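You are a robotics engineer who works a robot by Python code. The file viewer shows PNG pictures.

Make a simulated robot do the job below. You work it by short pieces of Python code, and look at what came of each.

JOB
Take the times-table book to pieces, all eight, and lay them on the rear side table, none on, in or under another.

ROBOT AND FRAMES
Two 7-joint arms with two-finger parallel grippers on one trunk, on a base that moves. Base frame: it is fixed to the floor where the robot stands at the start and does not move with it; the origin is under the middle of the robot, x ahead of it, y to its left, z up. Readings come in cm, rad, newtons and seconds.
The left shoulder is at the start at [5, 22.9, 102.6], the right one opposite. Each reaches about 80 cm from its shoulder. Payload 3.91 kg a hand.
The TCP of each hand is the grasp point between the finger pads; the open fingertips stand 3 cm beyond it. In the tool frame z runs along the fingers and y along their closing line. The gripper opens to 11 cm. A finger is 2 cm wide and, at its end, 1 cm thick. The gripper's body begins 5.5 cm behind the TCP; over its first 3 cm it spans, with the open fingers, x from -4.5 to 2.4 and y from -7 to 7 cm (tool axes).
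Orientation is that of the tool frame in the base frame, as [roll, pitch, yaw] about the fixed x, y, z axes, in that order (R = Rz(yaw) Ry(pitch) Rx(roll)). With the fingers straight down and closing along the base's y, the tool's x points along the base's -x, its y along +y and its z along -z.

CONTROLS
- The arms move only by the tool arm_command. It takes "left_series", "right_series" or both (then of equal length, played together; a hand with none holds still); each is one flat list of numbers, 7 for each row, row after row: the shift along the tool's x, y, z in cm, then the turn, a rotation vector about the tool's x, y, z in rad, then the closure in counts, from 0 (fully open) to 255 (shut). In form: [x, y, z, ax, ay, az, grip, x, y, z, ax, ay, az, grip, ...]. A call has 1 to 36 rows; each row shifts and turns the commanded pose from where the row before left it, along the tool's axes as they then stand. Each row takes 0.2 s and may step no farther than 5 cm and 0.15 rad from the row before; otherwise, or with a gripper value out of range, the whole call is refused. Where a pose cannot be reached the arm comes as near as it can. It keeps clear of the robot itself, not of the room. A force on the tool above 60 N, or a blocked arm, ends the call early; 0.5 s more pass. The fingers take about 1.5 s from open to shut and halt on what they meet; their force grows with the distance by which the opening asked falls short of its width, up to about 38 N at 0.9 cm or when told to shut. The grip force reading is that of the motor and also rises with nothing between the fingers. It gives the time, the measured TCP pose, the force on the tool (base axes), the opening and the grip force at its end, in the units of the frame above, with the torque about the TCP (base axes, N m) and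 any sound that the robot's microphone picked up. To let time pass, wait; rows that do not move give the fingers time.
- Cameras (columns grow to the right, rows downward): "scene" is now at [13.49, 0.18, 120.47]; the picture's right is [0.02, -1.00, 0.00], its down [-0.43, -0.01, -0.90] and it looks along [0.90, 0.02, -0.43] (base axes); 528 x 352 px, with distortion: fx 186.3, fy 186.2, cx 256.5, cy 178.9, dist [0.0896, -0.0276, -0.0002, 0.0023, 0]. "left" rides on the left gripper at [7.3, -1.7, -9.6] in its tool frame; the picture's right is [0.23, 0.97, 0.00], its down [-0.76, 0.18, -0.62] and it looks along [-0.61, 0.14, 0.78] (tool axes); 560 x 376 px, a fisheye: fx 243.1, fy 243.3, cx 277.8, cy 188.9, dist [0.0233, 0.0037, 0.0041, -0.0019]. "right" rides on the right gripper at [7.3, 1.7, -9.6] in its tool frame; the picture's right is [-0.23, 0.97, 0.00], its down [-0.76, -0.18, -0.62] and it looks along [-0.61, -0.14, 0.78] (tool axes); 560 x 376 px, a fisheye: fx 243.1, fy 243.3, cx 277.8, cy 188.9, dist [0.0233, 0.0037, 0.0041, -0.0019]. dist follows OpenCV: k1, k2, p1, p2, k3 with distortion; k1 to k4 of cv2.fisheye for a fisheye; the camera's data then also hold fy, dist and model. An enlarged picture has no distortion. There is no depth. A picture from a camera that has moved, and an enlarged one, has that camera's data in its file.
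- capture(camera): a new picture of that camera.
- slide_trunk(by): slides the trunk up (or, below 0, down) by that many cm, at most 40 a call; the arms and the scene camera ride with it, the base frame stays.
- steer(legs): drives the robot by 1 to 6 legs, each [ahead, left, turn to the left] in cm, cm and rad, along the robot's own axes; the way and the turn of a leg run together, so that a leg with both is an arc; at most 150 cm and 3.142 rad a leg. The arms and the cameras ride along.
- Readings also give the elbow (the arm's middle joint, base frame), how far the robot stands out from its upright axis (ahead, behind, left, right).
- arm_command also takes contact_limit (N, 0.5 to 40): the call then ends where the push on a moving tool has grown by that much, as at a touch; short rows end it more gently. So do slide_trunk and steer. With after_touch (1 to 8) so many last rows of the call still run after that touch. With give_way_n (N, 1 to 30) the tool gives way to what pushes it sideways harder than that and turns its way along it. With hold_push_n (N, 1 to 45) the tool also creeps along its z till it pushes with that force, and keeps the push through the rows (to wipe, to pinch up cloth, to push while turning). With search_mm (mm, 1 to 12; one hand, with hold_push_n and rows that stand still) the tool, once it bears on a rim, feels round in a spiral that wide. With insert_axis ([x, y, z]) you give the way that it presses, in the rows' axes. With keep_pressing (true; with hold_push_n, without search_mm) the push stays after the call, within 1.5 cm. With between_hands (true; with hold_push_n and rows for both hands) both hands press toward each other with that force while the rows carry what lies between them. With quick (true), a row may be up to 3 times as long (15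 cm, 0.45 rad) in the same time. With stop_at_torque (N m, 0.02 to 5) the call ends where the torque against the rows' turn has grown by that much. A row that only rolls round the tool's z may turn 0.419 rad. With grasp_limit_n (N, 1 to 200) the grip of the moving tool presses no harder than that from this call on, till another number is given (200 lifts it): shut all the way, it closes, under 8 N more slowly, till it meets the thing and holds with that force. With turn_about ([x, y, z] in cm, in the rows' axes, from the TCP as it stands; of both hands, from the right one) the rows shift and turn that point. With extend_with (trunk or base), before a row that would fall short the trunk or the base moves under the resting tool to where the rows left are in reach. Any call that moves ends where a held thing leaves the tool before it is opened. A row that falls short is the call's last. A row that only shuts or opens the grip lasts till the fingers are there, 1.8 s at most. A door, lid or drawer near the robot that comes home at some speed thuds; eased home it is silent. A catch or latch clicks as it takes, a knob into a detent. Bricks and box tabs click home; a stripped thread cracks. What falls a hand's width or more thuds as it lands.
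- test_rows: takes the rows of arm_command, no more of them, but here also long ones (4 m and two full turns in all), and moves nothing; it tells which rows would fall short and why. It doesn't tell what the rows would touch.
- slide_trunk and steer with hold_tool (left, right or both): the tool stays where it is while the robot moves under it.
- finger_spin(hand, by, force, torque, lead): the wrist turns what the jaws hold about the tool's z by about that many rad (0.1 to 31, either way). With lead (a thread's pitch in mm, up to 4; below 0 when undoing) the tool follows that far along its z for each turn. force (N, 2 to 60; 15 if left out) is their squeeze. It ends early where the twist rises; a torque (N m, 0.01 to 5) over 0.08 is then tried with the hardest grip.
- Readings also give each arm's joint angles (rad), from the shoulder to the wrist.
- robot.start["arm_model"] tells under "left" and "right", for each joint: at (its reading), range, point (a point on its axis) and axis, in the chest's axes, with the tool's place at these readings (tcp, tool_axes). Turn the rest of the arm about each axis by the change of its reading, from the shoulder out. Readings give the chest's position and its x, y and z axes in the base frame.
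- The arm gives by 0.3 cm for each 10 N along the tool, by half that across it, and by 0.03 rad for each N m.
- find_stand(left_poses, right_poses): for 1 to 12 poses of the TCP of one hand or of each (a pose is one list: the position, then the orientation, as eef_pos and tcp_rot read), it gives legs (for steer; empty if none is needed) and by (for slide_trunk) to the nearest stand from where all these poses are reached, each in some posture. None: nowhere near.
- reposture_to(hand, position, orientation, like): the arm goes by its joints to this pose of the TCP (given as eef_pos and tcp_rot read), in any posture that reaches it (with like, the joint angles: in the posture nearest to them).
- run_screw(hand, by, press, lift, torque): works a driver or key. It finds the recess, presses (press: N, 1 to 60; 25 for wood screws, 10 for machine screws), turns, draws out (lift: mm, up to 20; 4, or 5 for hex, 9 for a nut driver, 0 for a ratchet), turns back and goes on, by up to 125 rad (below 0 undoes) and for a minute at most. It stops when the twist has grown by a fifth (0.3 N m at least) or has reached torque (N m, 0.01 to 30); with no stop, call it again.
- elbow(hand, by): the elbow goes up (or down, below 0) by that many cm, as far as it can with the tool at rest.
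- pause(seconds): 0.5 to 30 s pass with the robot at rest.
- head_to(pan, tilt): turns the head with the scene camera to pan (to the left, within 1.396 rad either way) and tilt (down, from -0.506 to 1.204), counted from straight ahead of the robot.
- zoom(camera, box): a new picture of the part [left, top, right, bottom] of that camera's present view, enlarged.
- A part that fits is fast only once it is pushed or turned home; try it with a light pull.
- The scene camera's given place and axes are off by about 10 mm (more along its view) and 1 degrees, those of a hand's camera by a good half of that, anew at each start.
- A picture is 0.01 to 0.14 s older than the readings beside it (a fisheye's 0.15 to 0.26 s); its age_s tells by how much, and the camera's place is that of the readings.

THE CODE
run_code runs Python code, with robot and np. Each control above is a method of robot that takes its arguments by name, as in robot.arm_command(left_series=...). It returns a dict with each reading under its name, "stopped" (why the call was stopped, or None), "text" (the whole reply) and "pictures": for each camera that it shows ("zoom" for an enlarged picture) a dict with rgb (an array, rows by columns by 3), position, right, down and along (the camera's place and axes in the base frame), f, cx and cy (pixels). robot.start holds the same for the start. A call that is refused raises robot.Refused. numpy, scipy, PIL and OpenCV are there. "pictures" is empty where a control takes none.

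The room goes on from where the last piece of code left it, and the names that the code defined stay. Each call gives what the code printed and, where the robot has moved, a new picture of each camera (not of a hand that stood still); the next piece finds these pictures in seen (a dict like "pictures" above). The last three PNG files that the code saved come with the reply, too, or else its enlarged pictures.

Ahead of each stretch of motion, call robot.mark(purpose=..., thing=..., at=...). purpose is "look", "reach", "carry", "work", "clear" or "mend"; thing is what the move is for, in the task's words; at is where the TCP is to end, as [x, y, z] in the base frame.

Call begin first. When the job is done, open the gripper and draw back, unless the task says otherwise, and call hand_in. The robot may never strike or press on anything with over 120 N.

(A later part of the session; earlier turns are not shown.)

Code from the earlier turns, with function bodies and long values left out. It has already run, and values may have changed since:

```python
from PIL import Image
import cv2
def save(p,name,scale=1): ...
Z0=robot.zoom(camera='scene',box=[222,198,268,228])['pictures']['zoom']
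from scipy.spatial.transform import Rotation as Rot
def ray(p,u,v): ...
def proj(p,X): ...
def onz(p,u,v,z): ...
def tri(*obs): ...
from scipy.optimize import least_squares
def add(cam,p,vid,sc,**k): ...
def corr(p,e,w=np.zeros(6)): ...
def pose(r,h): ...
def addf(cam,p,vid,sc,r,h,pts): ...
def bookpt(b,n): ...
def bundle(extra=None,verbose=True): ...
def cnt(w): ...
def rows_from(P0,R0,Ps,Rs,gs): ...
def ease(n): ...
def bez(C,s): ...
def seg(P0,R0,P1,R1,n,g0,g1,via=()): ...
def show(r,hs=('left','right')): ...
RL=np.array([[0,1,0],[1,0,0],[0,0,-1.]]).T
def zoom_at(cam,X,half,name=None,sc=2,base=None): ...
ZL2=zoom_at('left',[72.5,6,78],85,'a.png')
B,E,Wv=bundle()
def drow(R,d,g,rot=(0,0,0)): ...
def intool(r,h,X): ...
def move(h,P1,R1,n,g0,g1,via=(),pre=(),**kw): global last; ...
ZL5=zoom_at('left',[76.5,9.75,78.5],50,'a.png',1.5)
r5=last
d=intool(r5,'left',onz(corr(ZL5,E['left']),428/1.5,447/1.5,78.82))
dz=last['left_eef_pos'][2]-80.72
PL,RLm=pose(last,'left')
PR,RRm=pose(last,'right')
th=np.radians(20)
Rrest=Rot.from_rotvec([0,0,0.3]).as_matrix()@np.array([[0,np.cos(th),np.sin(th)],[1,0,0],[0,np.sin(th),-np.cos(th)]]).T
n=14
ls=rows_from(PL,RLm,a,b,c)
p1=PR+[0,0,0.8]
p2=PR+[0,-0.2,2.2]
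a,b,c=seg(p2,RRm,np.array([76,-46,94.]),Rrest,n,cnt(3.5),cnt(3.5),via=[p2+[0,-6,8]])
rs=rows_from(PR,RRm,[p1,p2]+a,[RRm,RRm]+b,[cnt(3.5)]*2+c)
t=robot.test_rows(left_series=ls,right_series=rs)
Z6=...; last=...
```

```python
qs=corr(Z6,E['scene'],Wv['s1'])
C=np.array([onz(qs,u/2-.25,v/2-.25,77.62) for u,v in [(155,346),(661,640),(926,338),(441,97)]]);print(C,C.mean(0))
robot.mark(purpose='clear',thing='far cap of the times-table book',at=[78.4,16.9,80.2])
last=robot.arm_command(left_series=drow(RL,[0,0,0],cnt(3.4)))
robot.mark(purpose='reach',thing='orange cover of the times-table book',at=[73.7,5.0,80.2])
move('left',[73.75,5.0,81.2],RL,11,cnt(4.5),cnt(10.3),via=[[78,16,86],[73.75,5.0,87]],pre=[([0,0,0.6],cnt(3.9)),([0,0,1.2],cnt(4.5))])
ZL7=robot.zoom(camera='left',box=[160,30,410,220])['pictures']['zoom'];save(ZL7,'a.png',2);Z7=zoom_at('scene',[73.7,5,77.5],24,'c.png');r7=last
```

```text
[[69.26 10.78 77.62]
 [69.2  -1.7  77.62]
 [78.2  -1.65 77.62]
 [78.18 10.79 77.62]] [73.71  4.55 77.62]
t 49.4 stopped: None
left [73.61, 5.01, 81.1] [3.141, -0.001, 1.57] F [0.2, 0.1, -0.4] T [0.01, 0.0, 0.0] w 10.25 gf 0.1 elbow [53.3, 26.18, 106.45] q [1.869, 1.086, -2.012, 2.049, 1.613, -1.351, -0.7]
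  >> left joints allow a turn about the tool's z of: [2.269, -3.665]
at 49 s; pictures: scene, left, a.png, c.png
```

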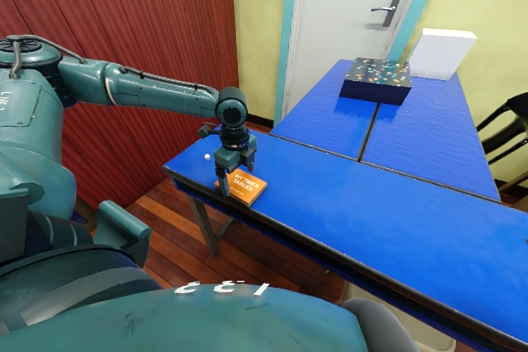

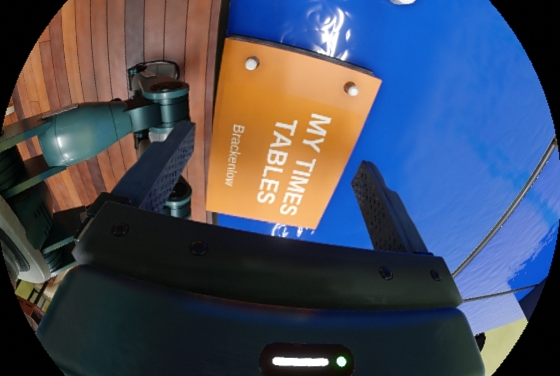

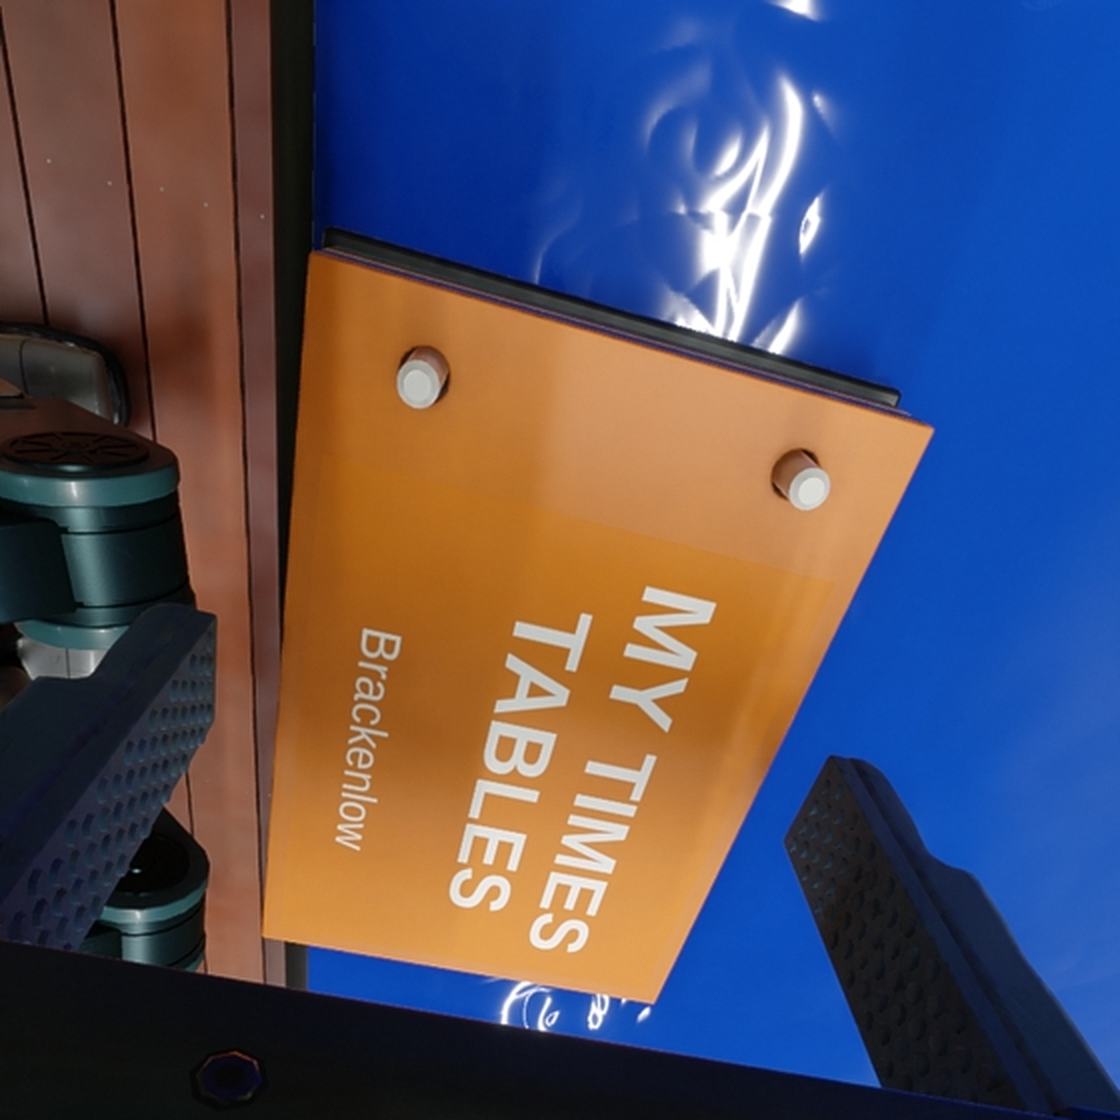

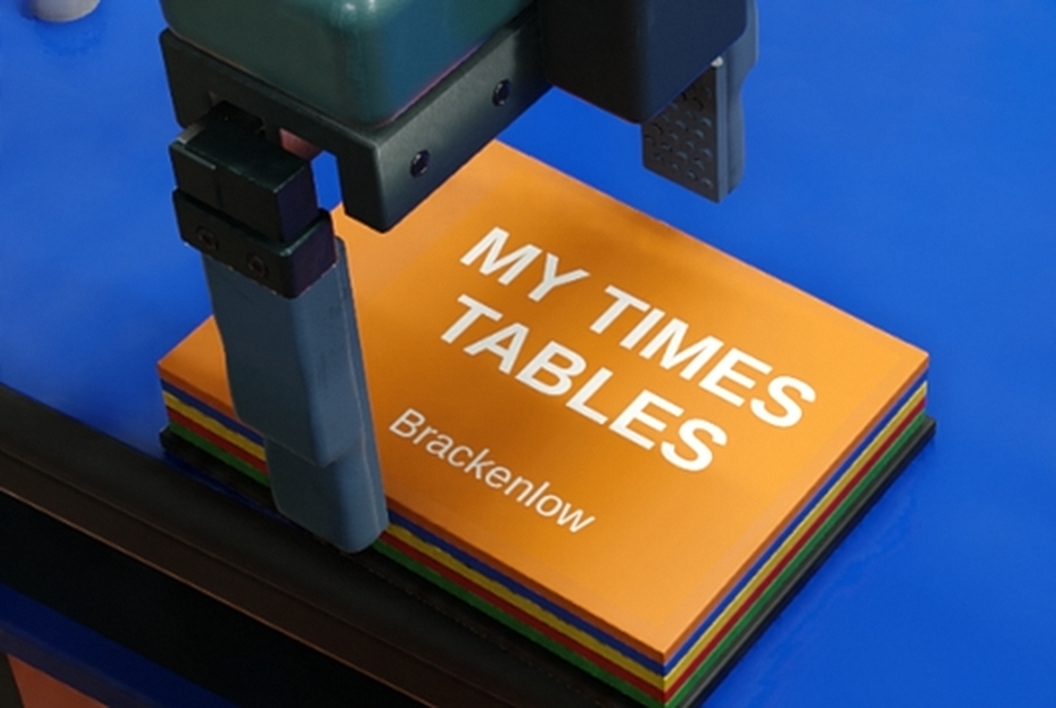

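```python
Wd,Ln=8.97,12.44
CORN=np.array([[-Wd/2,Ln/2,0],[Wd/2,Ln/2,0],[Wd/2,-Ln/2,0],[-Wd/2,-Ln/2,0]]) # NL FL FR NR
ORG=np.array([73.71,4.55,77.62])
def anchor(q,X,uv,rs=0.01):
    def f(w): return np.r_[((proj(corr(q,np.zeros(6),w),X)-uv)/0.5).ravel(),w[:3]/0.5,w[3:]/rs]
    s=least_squares(f,np.zeros(6));print(' anchor',s.x[:3],np.degrees(s.x[3:]),np.round(s.fun[:-6]*.5,1));return corr(q,np.zeros(6),s.x)
px=lambda L,sc=2:(np.array(L,float)+.5)/sc-.5
ql=anchor(corr(ZL7,E['left']),CORN+ORG,px([(309,251),(935,429),(655,1004),(263,937)]))
qs=anchor(corr(Z7,E['scene'],Wv['s1']),CORN[[0,2,3]]+ORG,px([(157,362),(929,355),(663,657)]),0.002)
for n,a,b in [('far -x',(783,841),(718,203)),('far +x',(830,754),(643,165)),('near -x',(214,722),(388,524))]:
    X,e=tri((ql,*px(a)),(qs,*px(b)));print(n,X-ORG,e)
for h in (0.4,0.6,0.8):
    print(h,[onz(ql,*px(a),77.62+h)-ORG for a in [(216,615),(214,722),(830,754),(783,841)]])
```

```text
anchor [-0.09 -0.15  0.1 ] [-0.11 -0.07 -0.18] [ 0.1  0.4  0.2 -0.3  0.   0.  -0.5 -0.2]
 anchor [0.01 0.01 0.1 ] [-0.1   0.03  0.07] [-0.3  0.6  0.4  0.3 -0.1 -0.8]
far -x [ 5.   -0.69  0.74] [0.01, 0.01]
far +x [5.01 1.25 0.76] [0.01, 0.01]
near -x [-5.39 -0.63  0.73] [0.01, 0.01]
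0.4 [array([-5.47,  1.13,  0.4 ]), array([-5.47, -0.85,  0.4 ]), array([5.22, 1.07, 0.4 ]), array([ 5.2 , -0.91,  0.4 ])]
0.6 [array([-5.42,  1.23,  0.6 ]), array([-5.42, -0.72,  0.6 ]), array([5.11, 1.17, 0.6 ]), array([ 5.09, -0.79,  0.6 ])]
0.8 [array([-5.36,  1.32,  0.8 ]), array([-5.36, -0.6 ,  0.8 ]), array([5.  , 1.26, 0.8 ]), array([ 4.99, -0.66,  0.8 ])]
at 49 s; pictures: none, as the robot has not moved
```

```python
ls=drow(RL,[0.1,0,-0.4],cnt(10.1))+drow(RL,[0.1,0,-0.35],cnt(9.8))+drow(RL,[0,0,-0.24],cnt(9.6))
last=robot.arm_command(left_series=ls);show(last,['left'])
if abs(last['left_eef_pos'][2]-80.11)<0.07:
    last=robot.arm_command(left_series=drow(RL,[0,0,0],255),grasp_limit_n=10);show(last,['left'])
ZL8=robot.zoom(camera='left',box=[160,30,410,220])['pictures']['zoom'];save(ZL8,'a.png',2);Z8=zoom_at('scene',[72.7,4,77.5],15,'c.png');r8=last
```

```text
t 50.7 stopped: None
left [73.78, 5.07, 80.18] [3.141, 0.001, 1.57] F [-0.1, 0.0, 0.3] T [0.0, 0.03, -0.03] w 9.62 gf 0.0 elbow [53.19, 26.07, 105.93] q [1.847, 1.082, -2.019, 2.042, 1.593, -1.33, -0.7]
  >> left joints allow a turn about the tool's z of: [2.269, -3.665]
at 51 s; pictures: scene, left, a.png, c.png
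```

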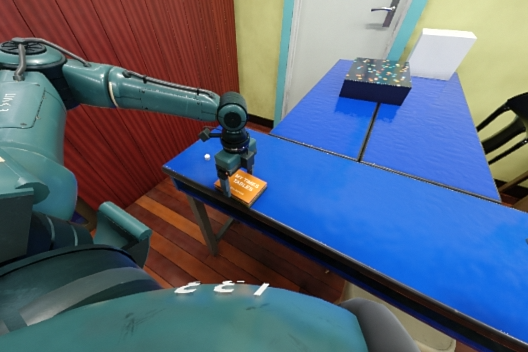

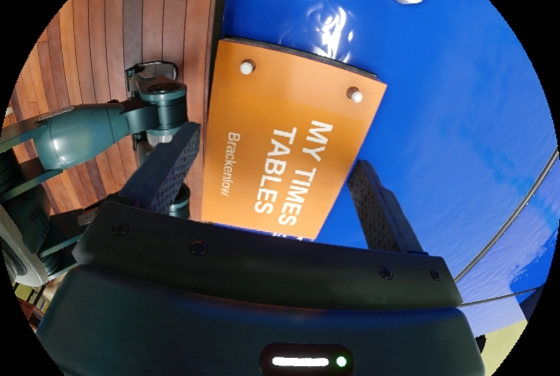

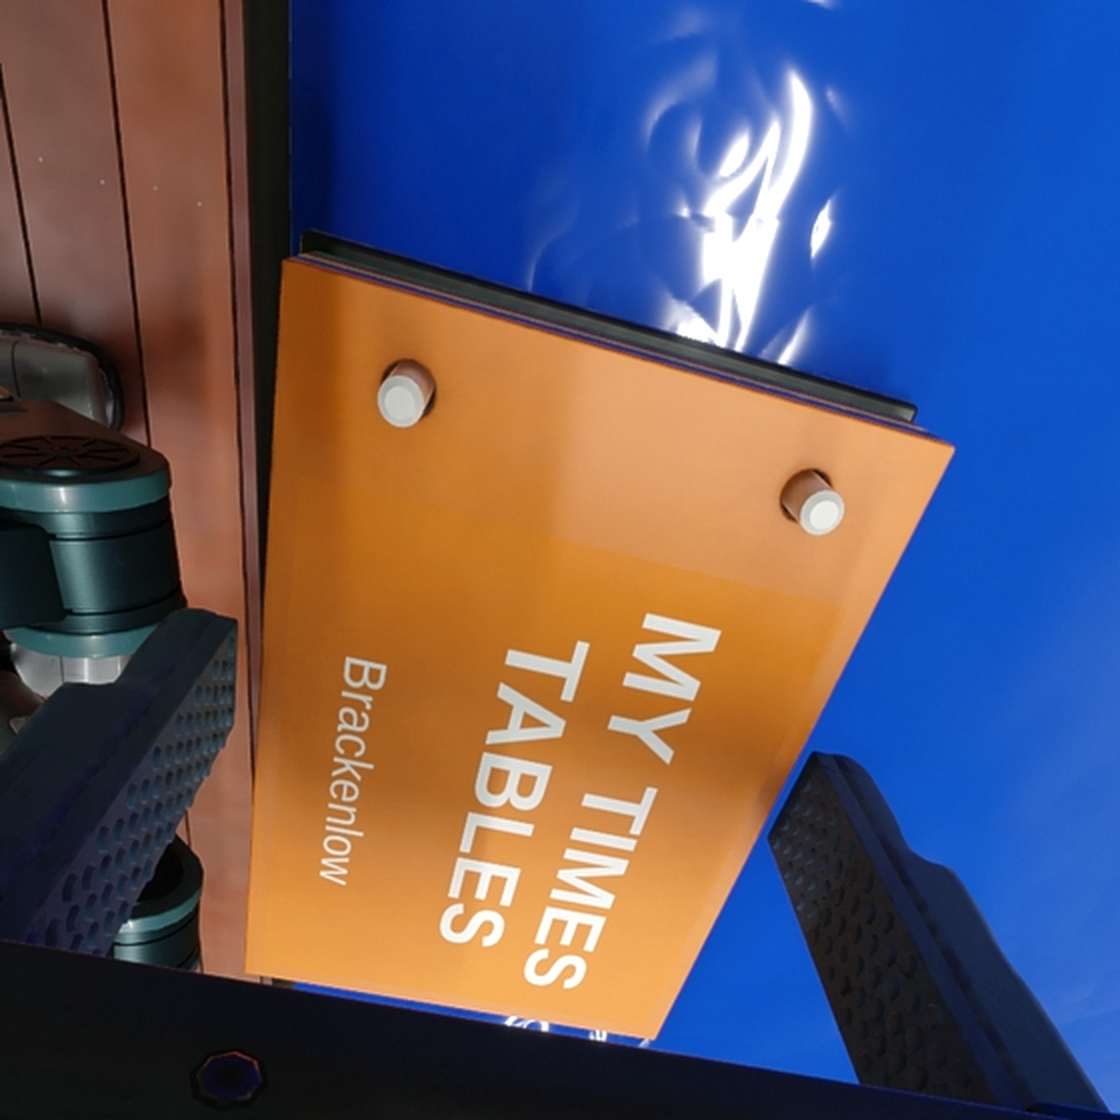

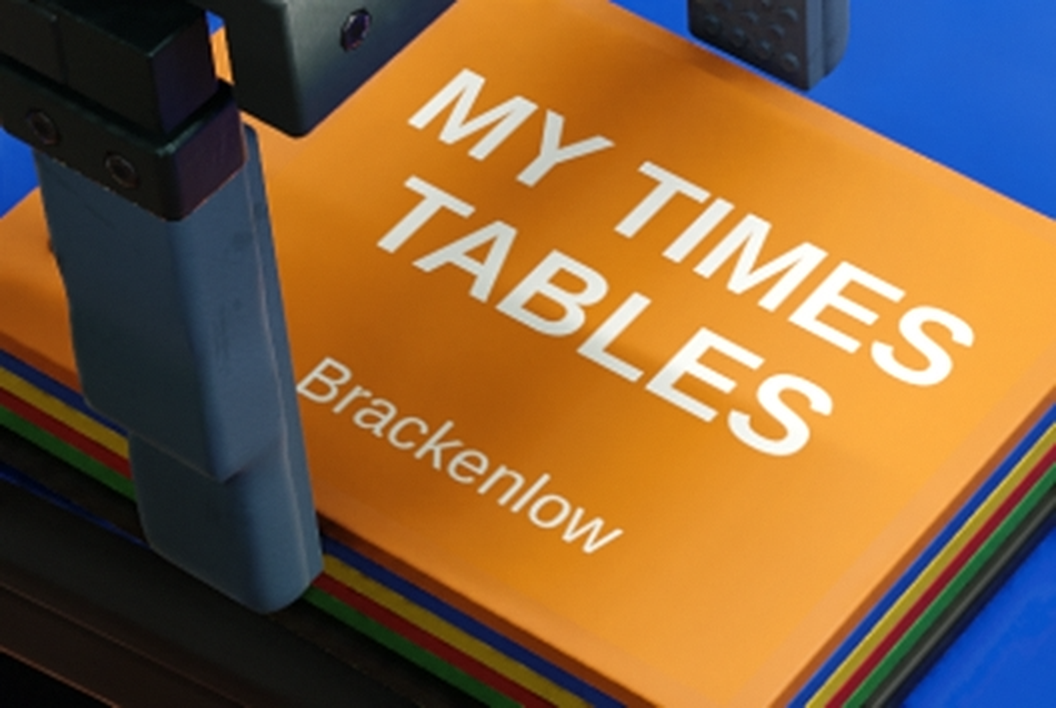

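```python
A=np.stack([ql['right'],ql['down'],ql['along']],1)
TIPC=A.T@(ORG+np.array([-0.195,0.31,0.74])-ql['position'])
def tip_from(q): return q['position']+np.stack([q['right'],q['down'],q['along']],1)@TIPC
ql8=anchor(corr(ZL8,E['left']),CORN+ORG,px([(282,259),(956,448),(655,1040),(245,971)]))
print(tip_from(ql8)-ORG)
from scipy.ndimage import map_coordinates, gaussian_filter
W0=np.r_[-0.09,-0.15,0.1,np.radians([-0.11,-0.07,-0.18])]
def edgefit(Z,org,w0=W0,name=None,rng=(14,6,3)):
    im=np.stack([gaussian_filter(Z['rgb'][...,c].astype(float),0.7) for c in range(3)],-1)
    q0=corr(Z,E['left']);w=w0.copy();X=CORN+org
    samp=lambda P:np.stack([map_coordinates(im[...,c],[P[:,1],P[:,0]],order=1,mode='nearest') for c in range(3)],1)
    for R_ in rng:
        uv=proj(corr(q0,np.zeros(6),w),X);pts=[]
        for i in range(4):
            a,b=uv[i],uv[(i+1)%4];t=(b-a)/np.linalg.norm(b-a);n=np.array([t[1],-t[0]])
            if n@(a-uv.mean(0))<0:n=-n
            for s in np.linspace(.06,.94,30):
                o=np.arange(-R_,R_+.01,.25);P=a+(b-a)*s+o[:,None]*n;c=samp(P)
                g=np.linalg.norm(np.gradient(c,axis=0),axis=1)
                pk=[k for k in range(1,len(g)-1) if g[k]>=g[k-1] and g[k]>=g[k+1] and g[k]>max(3.5,0.35*g.max())]
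                if pk: pts.append((i,P[pk[0]]))
        def f(w):
            uv=proj(corr(q0,np.zeros(6),w),X);out=[]
            for i,p in pts:
                a,b=uv[i],uv[(i+1)%4];t=(b-a)/np.linalg.norm(b-a);out.append((t[0]*(p-a)[1]-t[1]*(p-a)[0])/0.7)
            return np.r_[out,w[:3]/0.8,w[3:]/[0.005,0.005,0.05]]
        s=least_squares(f,w,loss='soft_l1');w=s.x
    q=corr(q0,np.zeros(6),w)
    print('edgefit n',len(pts),'med',round(float(np.median(np.abs(s.fun[:-6]))*.7),2),w[:3],np.degrees(w[3:]),'tip rel',np.round(tip_from(q)-org,3))
    if name:
        I=cv2.resize(np.ascontiguousarray(Z['rgb'].astype(np.uint8)),None,fx=1.5,fy=1.5,interpolation=cv2.INTER_CUBIC)
        for p in proj(q,X): cv2.circle(I,tuple(int(round((v+.5)*1.5-.5)) for v in p),7,(255,0,255),1)
        Image.fromarray(I).save(name)
    return tip_from(q)-org,w
edgefit(ZL7,ORG);edgefit(ZL8,ORG);
```

```text
anchor [ 0.1  -0.17 -0.12] [-0.32  0.13 -0.15] [ 0.1  0.1  0.  -0.1  0.1 -0.  -0.2  0. ]
[-0.09  0.37 -0.3 ]
edgefit n 119 med 0.23 [-0.11 -0.16  0.12] [-0.06 -0.17 -0.19] tip rel [-0.19  0.32  0.75]
edgefit n 120 med 0.23 [-0.01 -0.22 -0.11] [-0.09 -0.28 -0.1 ] tip rel [-0.09  0.37 -0.3 ]
at 51 s; pictures: none, as the robot has not moved
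```

```python
last=robot.arm_command(left_series=drow(RL,[0,0,0],255),grasp_limit_n=10);show(last,['left'])
robot.mark(purpose='carry',thing='orange cover of the times-table book',at=[78.5,-26.5,78.0])
last=robot.arm_command(left_series=drow(RL,[0,0,0.2],255)*2+drow(RL,[0,0,0.4],255)*4,contact_limit=6);show(last,['left'])
z=zoom_at('scene',[73.7,5,78],24,'c.png')
BOX=[160,30,410,220]
ZL9=robot.zoom(camera='left',box=BOX)['pictures']['zoom'];edgefit(ZL9,ORG+[0,0,2],name='a.png');
```

```text
t 51.7 stopped: None
left [73.75, 4.98, 80.32] [3.141, 0.001, 1.57] F [-0.8, -0.1, 0.2] T [-0.01, -0.02, -0.01] w 8.95 gf 8.9 elbow [53.19, 26.07, 105.93] q [1.848, 1.082, -2.018, 2.042, 1.595, -1.332, -0.7]
  >> left joints allow a turn about the tool's z of: [2.269, -3.665]
t 53.4 stopped: None
left [73.72, 5.03, 82.2] [3.139, 0.001, 1.57] F [-0.4, -0.1, 0.3] T [0.0, -0.02, 0.01] w 8.95 gf 8.7 elbow [53.06, 26.23, 107.33] q [1.895, 1.086, -2.012, 2.046, 1.635, -1.365, -0.709]
  >> left joints allow a turn about the tool's z of: [2.269, -3.665]
edgefit n 120 med 0.24 [-0.13 -0.21  0.01] [ 0.06 -0.36 -0.09] tip rel [-0.03  0.36 -0.2 ]
at 53 s; pictures: scene, left, c.png, a.png
```

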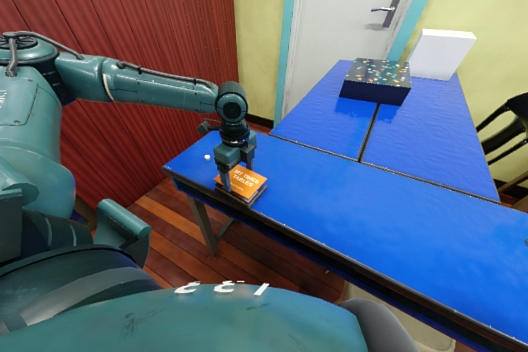

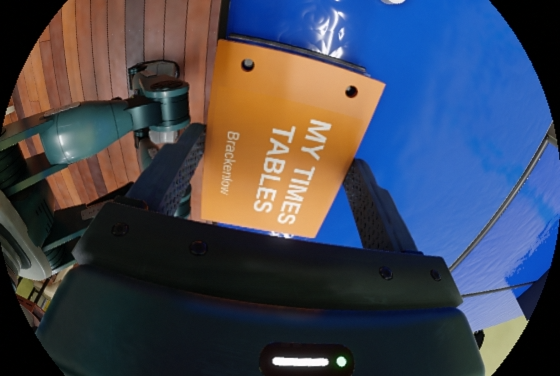

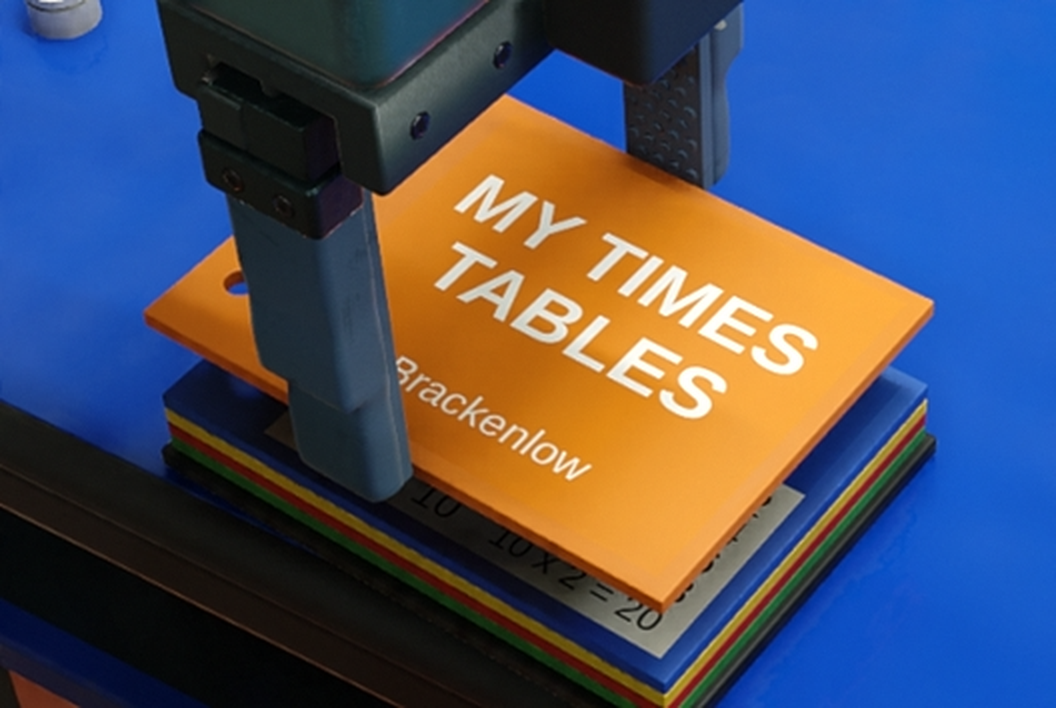

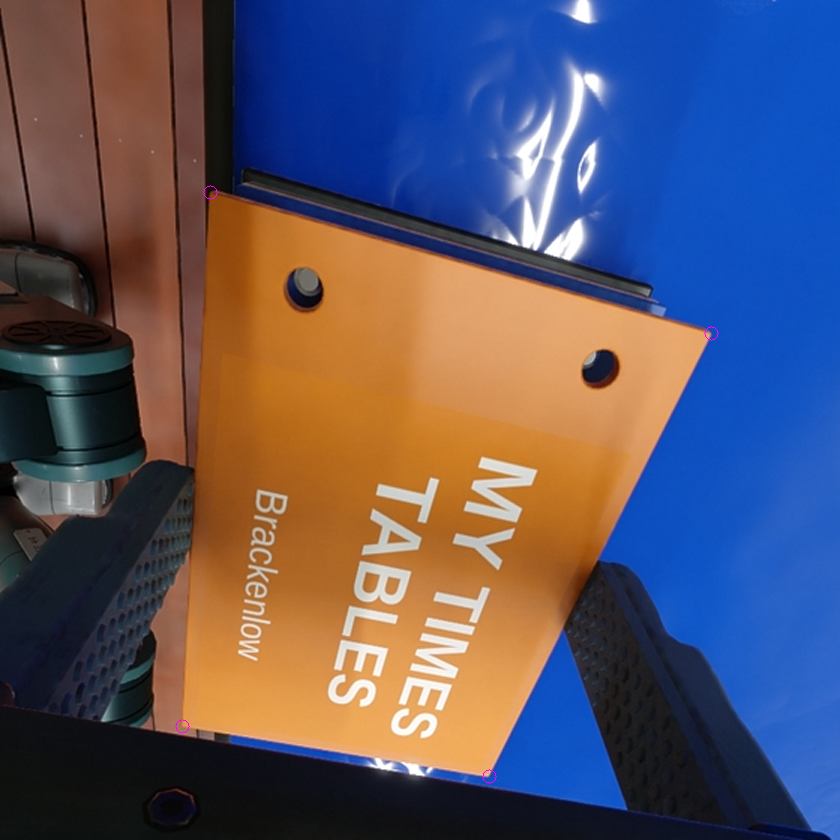

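```python
def lay(x,y,n,zc=83.6):
    global last
    P0,R0=pose(last,'left');P1=np.array([x,y,78.8])
    via=[[P0[0],P0[1],zc],[x,y,zc+1.2],[x,y,zc-0.8]]
    a,b,c=seg(P0,R0,P1,RL,n,255,255,via);ls=rows_from(P0,R0,a,b,c)
    t=robot.test_rows(left_series=ls)
    if not t['text'].startswith('every row'): print(t['text']);return
    last=robot.arm_command(left_series=ls);show(last,['left'])
    if last['stopped']: return
    last=robot.arm_command(left_series=drow(RL,[0,0,-0.25],255)*2+drow(RL,[0,0,-0.1],255)*7,contact_limit=2);show(last,['left'])
    zoom_at('scene',[x,y,76],28,'c.png')
lay(78.5,-26.5,14)
```

```text
t 56.6 stopped: None
left [78.53, -26.6, 78.6] [-3.139, -0.002, 1.57] F [-0.3, 1.2, -0.2] T [0.02, 0.01, -0.02] w 8.95 gf 8.5 elbow [69.98, 0.91, 106.16] q [1.7, 0.075, -1.887, 1.508, 1.726, -1.279, -0.237]
  >> left joints allow a turn about the tool's z of: [2.618, -3.316]
t 58.0 stopped: stopped in row 4 (left hand): the force on the tool changed by as much as was asked; the commanded pose now lies on the row's line, as far along as the tool got
left [78.64, -26.51, 78.16] [-3.141, -0.002, 1.572] F [0.0, -0.1, -0.2] T [-0.01, -0.02, -0.04] w 8.95 gf 8.0 elbow [69.85, 0.89, 105.8] q [1.691, 0.077, -1.892, 1.51, 1.716, -1.271, -0.236]
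  >> left joints allow a turn about the tool's z of: [2.618, -3.316]
  >> stopped in row 4 (left hand): the force on the tool changed by as much as was asked; the commanded pose now lies on the row's line, as far along as the tool got
at 58 s; pictures: scene, left, c.png
```

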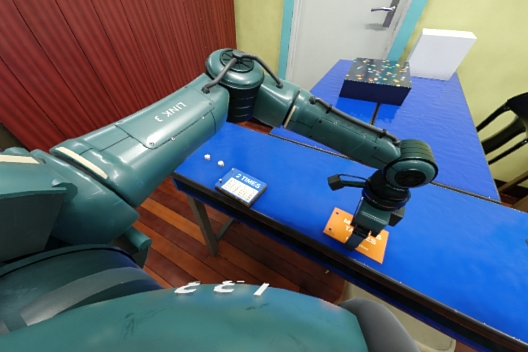

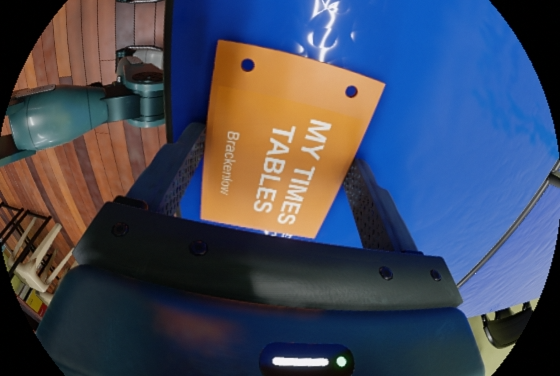

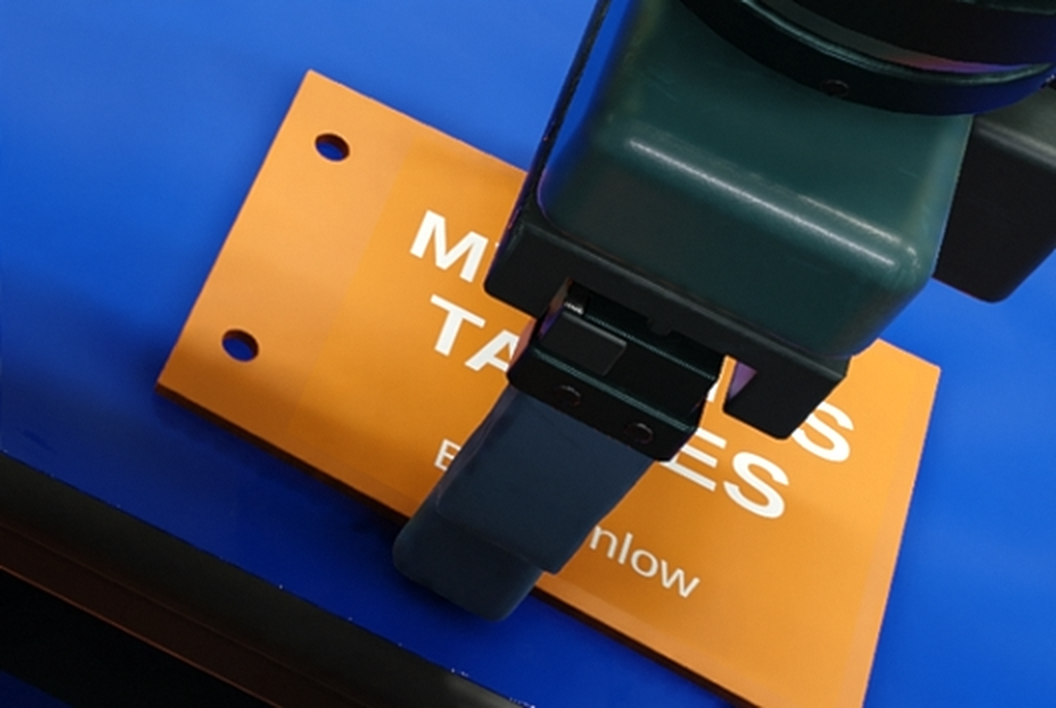

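```python
T=0.375
def back_to(k,prev,name,n):
    global last,rel
    P0,_=pose(last,'left')
    robot.mark(purpose='clear',thing=prev+' of the times-table book',at=(P0+[0,0,2]).tolist())
    last=robot.arm_command(left_series=drow(RL,[0,0,0],cnt(10.3)))
    zt=80.4-k*T
    robot.mark(purpose='reach',thing=name+' of the times-table book',at=[73.8,5.0,zt-0.25])
    move('left',[73.85,5.0,zt+0.6],RL,n,cnt(10.3),cnt(10.3),via=[[P0[0],P0[1],86],[73.85,5.0,87]],pre=[([0,0,0.5],cnt(10.3)),([0,0,1.0],cnt(10.3))])
    Z=robot.zoom(camera='left',box=BOX)['pictures']['zoom'];rel,w=edgefit(Z,ORG-[0,0,k*T],name='a.png')
    zoom_at('scene',[73.7,5,77.5],24,'c.png')
back_to(1,'orange cover','blue leaf',13)
```

```text
t 62.0 stopped: None
left [73.91, 5.05, 80.54] [-3.141, 0.0, 1.57] F [-0.3, -1.1, -0.6] T [0.01, 0.01, -0.01] w 10.35 gf 0.0 elbow [53.35, 26.28, 105.94] q [1.831, 1.086, -1.986, 2.037, 1.597, -1.353, -0.705]
  >> left joints allow a turn about the tool's z of: [2.269, -3.665]
edgefit n 119 med 0.26 [ 0.72 -0.06  0.43] [-0.58  3.1  -0.24] tip rel [0.16 0.35 0.87]
at 62 s; pictures: scene, left, a.png, c.png
```

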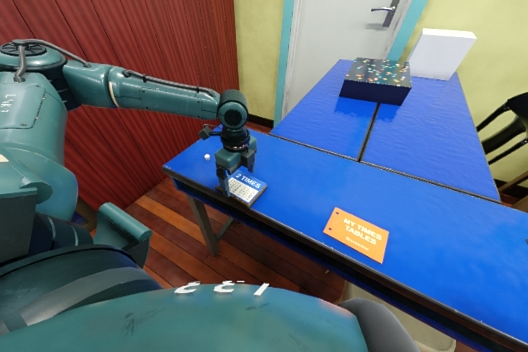

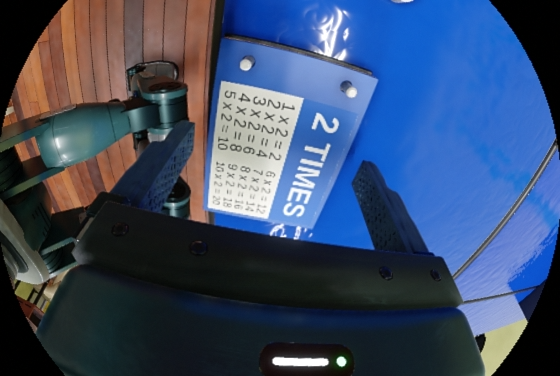

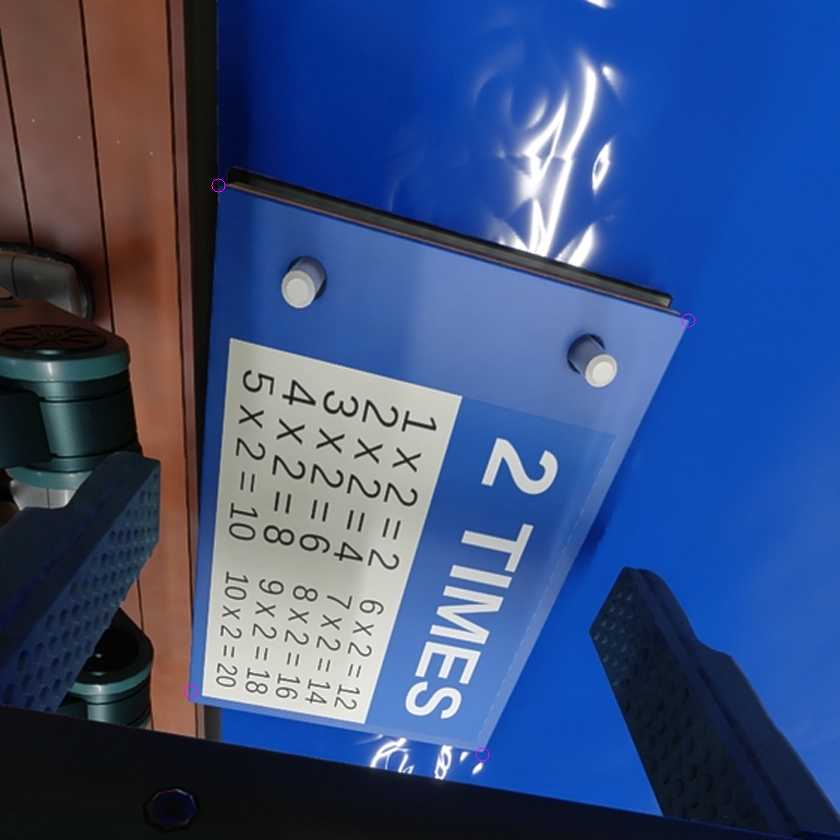

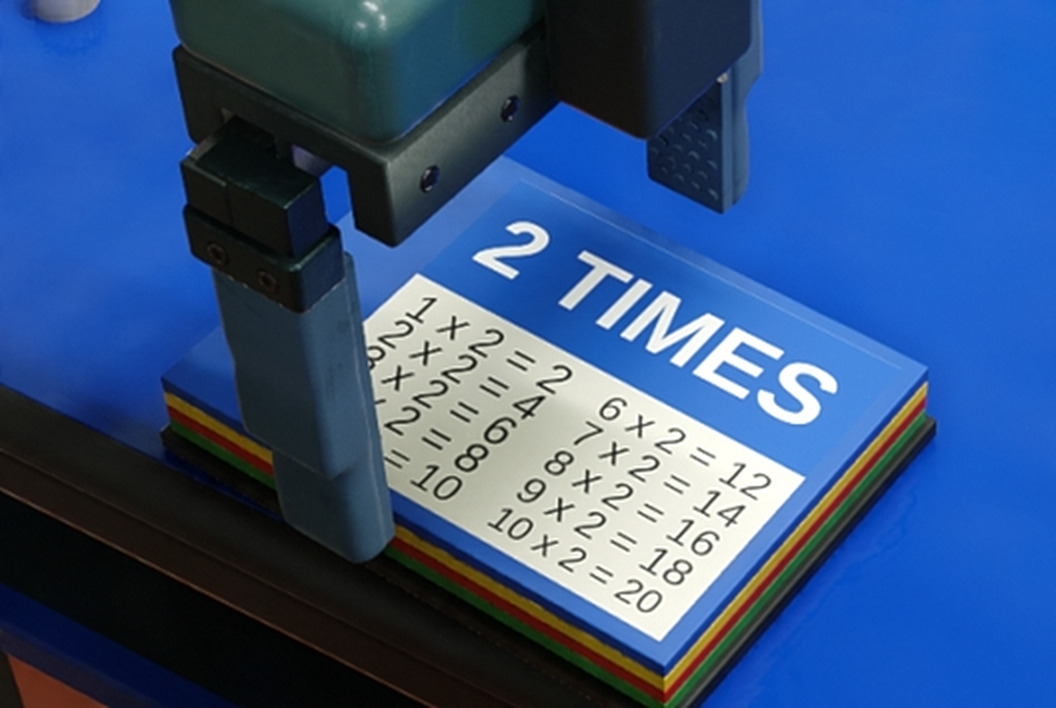

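```python
Z=robot.zoom(camera='left',box=BOX)['pictures']['zoom'];save(Z,'a.png',2)
o=ORG-[0,0,T]
q=anchor(corr(Z,E['left']),CORN+o,px([(218,185),(690,321),(480,751),(191,703)],1.5),0.005)
print(tip_from(q)-o)
rel,w=edgefit(Z,o,w0=np.r_[q['position']-corr(Z,E['left'])['position'],Rot.from_matrix(np.stack([q['right'],q['down'],q['along']],1)@np.stack([corr(Z,E['left'])[k] for k in ('right','down','along')],0)).as_rotvec()],rng=(3,2))
for n,a,b in [('far -x',(589,632),(723,214)),('far +x',(624,566),(648,176)),('near -x',(158,541),(394,536))]:
    X,e=tri((q,*px(a,1.5)),(qs,*px(b)));print(n,X-o,e)
```

```text
anchor [-0.2  -0.13  0.25] [-0.33 -0.33 -0.05] [ 0.3  0.9 -0.  -0.4  1.9  0.3 -2.2 -1.2]
[0.04 0.34 0.74]
edgefit n 119 med 0.08 [-0.15 -0.19  0.32] [-0.08 -0.18 -0.13] tip rel [0.04 0.34 0.78]
far -x [ 5.26 -0.69  0.68] [0.09, 0.09]
far +x [5.26 1.27 0.68] [0.08, 0.08]
near -x [-5.26 -0.65  0.64] [0.05, 0.05]
at 62 s; pictures: a.png
```

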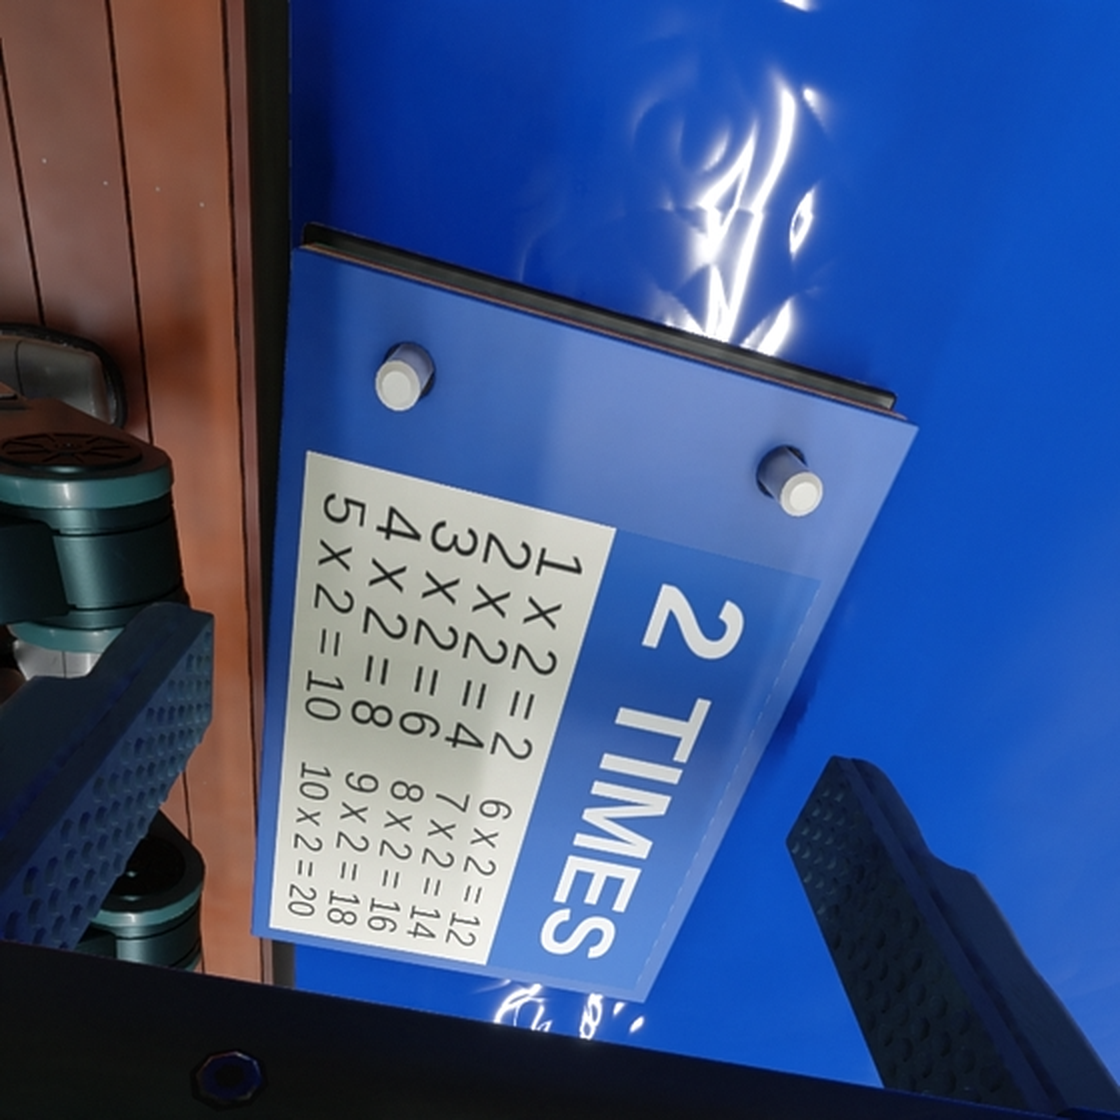

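```python
def profile(Z,q,X0,name):
    zs=np.arange(0.3,-2.8,-0.005);out=[]
    for d in X0:
        P=proj(q,np.array(d)+np.outer(zs,[0,0,1]))
        out.append(np.stack([map_coordinates(Z['rgb'][...,c].astype(float),[P[:,1],P[:,0]],order=3) for c in range(3)],1))
    out=np.array(out);c=gaussian_filter(out.mean(0),(3,0));g=np.linalg.norm(np.gradient(c,axis=0),axis=1)
    print(name,[round(zs[k],3) for k in range(12,len(g)-12) if g[k]==g[k-12:k+13].max() and g[k]>0.22*g.max()])
q0=corr(Z0,E['scene'],Wv['s0']);profile(Z0,q0,[[69.26,y,77.62] for y in np.linspace(0,9,40)],'Z0')
q6=corr(Z6,E['scene'],Wv['s1']);profile(Z6,q6,[[69.23,y,77.62] for y in np.linspace(0,9,40)],'Z6 near');profile(Z6,q6,[[x,-1.68,77.62] for x in np.linspace(70,77.5,40)],'Z6 right')
q2=corr(ZL2,E['left'],Wv['l2']);profile(ZL2,q2,[[x,10.77,77.62] for x in np.linspace(70,77.5,40)],'ZL2')
```

```text
Z0 [np.float64(0.025), np.float64(-0.33), np.float64(-0.72), np.float64(-1.125), np.float64(-1.51), np.float64(-1.915), np.float64(-2.025)]
Z6 near [np.float64(0.035), np.float64(-0.335), np.float64(-0.715), np.float64(-1.13), np.float64(-1.94)]
Z6 right [np.float64(0.075), np.float64(-0.32), np.float64(-0.63), np.float64(-0.77), np.float64(-1.105), np.float64(-1.425), np.float64(-1.56), np.float64(-2.135), np.float64(-2.315)]
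ZL2 [np.float64(-0.02), np.float64(-0.425), np.float64(-0.755), np.float64(-1.21), np.float64(-1.54), np.float64(-1.65), np.float64(-2.45)]
at 62 s; pictures: none, as the robot has not moved
```

```python
T=0.392
def fit_near(Z,org,guess,name=None):
    q0=corr(Z,E['left']);best=None
    w0=np.r_[0,0,0,np.radians([-0.08,-0.2,-0.13])]
    w0[:3]=org+np.array(guess)-tip_from(corr(q0,np.zeros(6),w0))
    return edgefit(Z,org,w0=w0,rng=(4,3,2),name=name)
def sink(k,rel,depth=0.25):
    global last
    dz=rel[2]+depth;dx=-(rel[0]+0.03)
    ls=drow(RL,[dx/2,0,-0.45*dz],cnt(10.1))+drow(RL,[dx/2,0,-0.35*dz],cnt(9.8))+drow(RL,[0,0,-0.2*dz],cnt(9.6))
    last=robot.arm_command(left_series=ls);show(last,['left'])
    Z=robot.zoom(camera='left',box=BOX)['pictures']['zoom']
    return fit_near(Z,ORG-[0,0,k*T],[0,rel[1],-depth],name='b.png')[0]
rel=sink(1,[0.04,0.34,0.75])
z=zoom_at('scene',[73.7,4.5,77.5],18,'c.png')
```

```text
t 62.9 stopped: None
left [73.76, 4.99, 79.63] [-3.141, -0.002, 1.57] F [-0.9, -0.7, -0.7] T [-0.02, 0.0, -0.03] w 9.75 gf 0.1 elbow [53.37, 26.05, 105.73] q [1.81, 1.082, -1.993, 2.037, 1.578, -1.335, -0.698]
  >> left joints allow a turn about the tool's z of: [2.269, -3.665]
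edgefit n 118 med 0.24 [-0.18 -0.17  0.21] [ 0.01 -0.28 -0.02] tip rel [-0.08  0.37 -0.28]
at 63 s; pictures: scene, left, b.png, c.png
```

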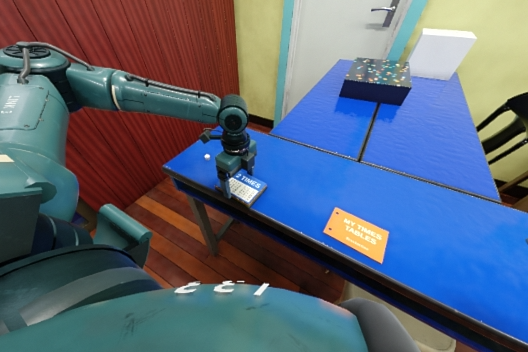

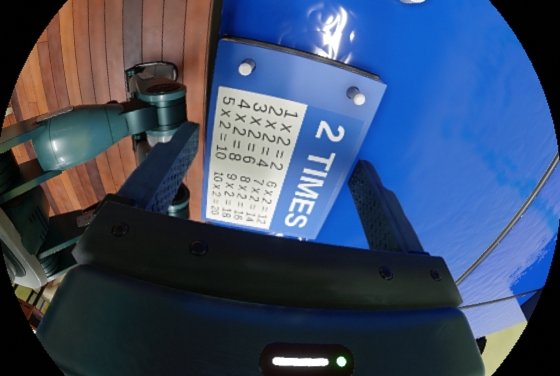

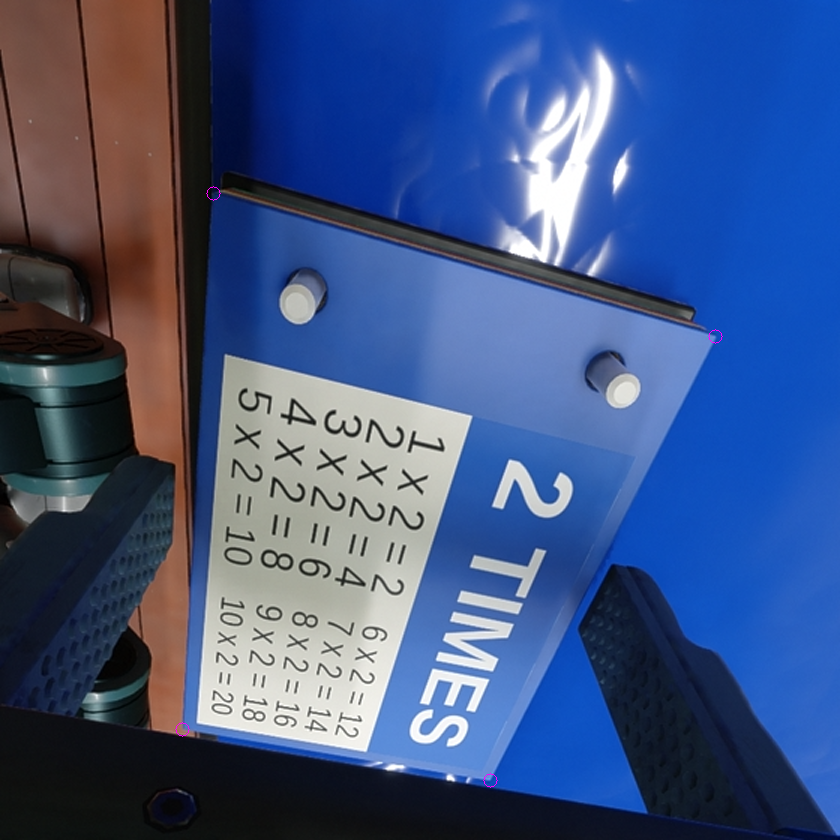

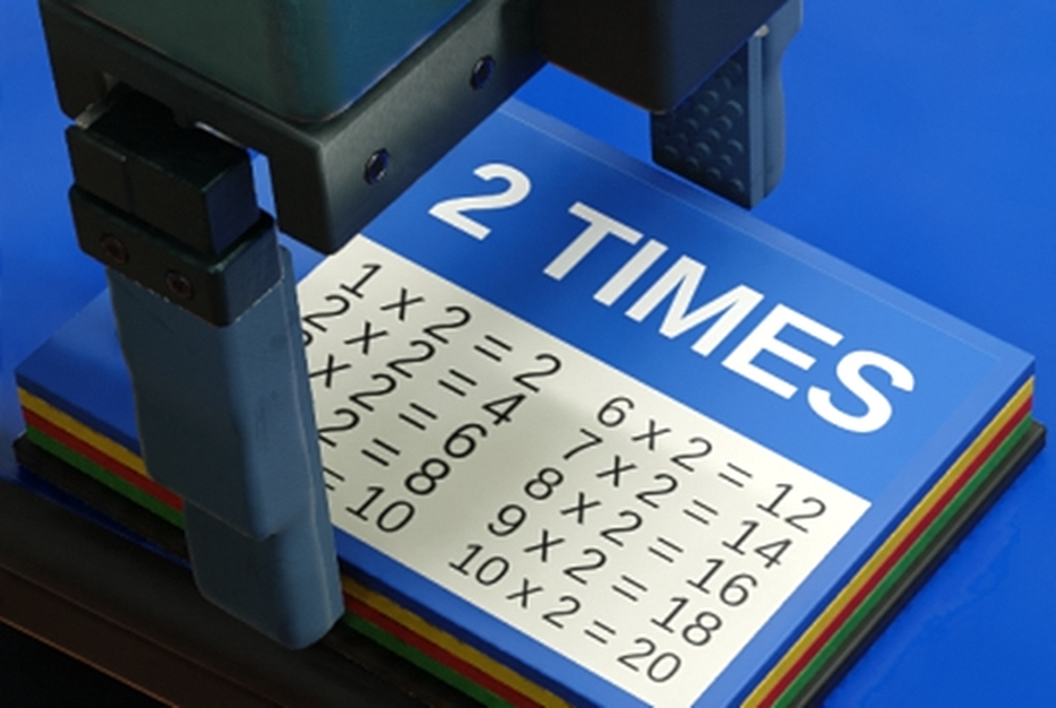

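```python
def pinch_lift(k,name,dest):
    global last
    last=robot.arm_command(left_series=drow(RL,[0,0,0],255),grasp_limit_n=10);show(last,['left'])
    if not 8.7<last['left_grip_width']<9.15: print('odd width');return
    robot.mark(purpose='carry',thing=name+' of the times-table book',at=[dest[0],dest[1],78.1])
    last=robot.arm_command(left_series=drow(RL,[0,0,0.2],255)*2+drow(RL,[0,0,0.4],255)*(4+k),contact_limit=6);show(last,['left'])
    zoom_at('scene',[73.7,5,78],24,'c.png')
    Z=robot.zoom(camera='left',box=BOX)['pictures']['zoom'];fit_near(Z,ORG+[0,0,2],[-0.03,rel[1],-0.23])
pinch_lift(1,'blue leaf',(91,-11))
```

```text
t 63.9 stopped: None
left [73.76, 4.99, 79.62] [-3.141, -0.002, 1.57] F [0.2, 0.2, 0.4] T [-0.04, -0.03, -0.01] w 8.99 gf 10.2 elbow [53.37, 26.05, 105.73] q [1.81, 1.082, -1.993, 2.037, 1.578, -1.335, -0.698]
  >> left joints allow a turn about the tool's z of: [2.269, -3.665]
t 65.7 stopped: None
left [73.91, 5.04, 82.09] [-3.141, -0.002, 1.57] F [0.8, -0.6, 1.1] T [-0.01, 0.03, 0.02] w 8.95 gf 11.0 elbow [53.3, 26.07, 106.76] q [1.888, 1.084, -1.998, 2.042, 1.637, -1.377, -0.709]
  >> left joints allow a turn about the tool's z of: [2.269, -3.665]
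edgefit n 110 med 0.27 [ 0.57  0.02 -0.01] [-0.52  2.69  0.04] tip rel [ 0.03  0.36 -0.29]
at 66 s; pictures: scene, left, c.png
```

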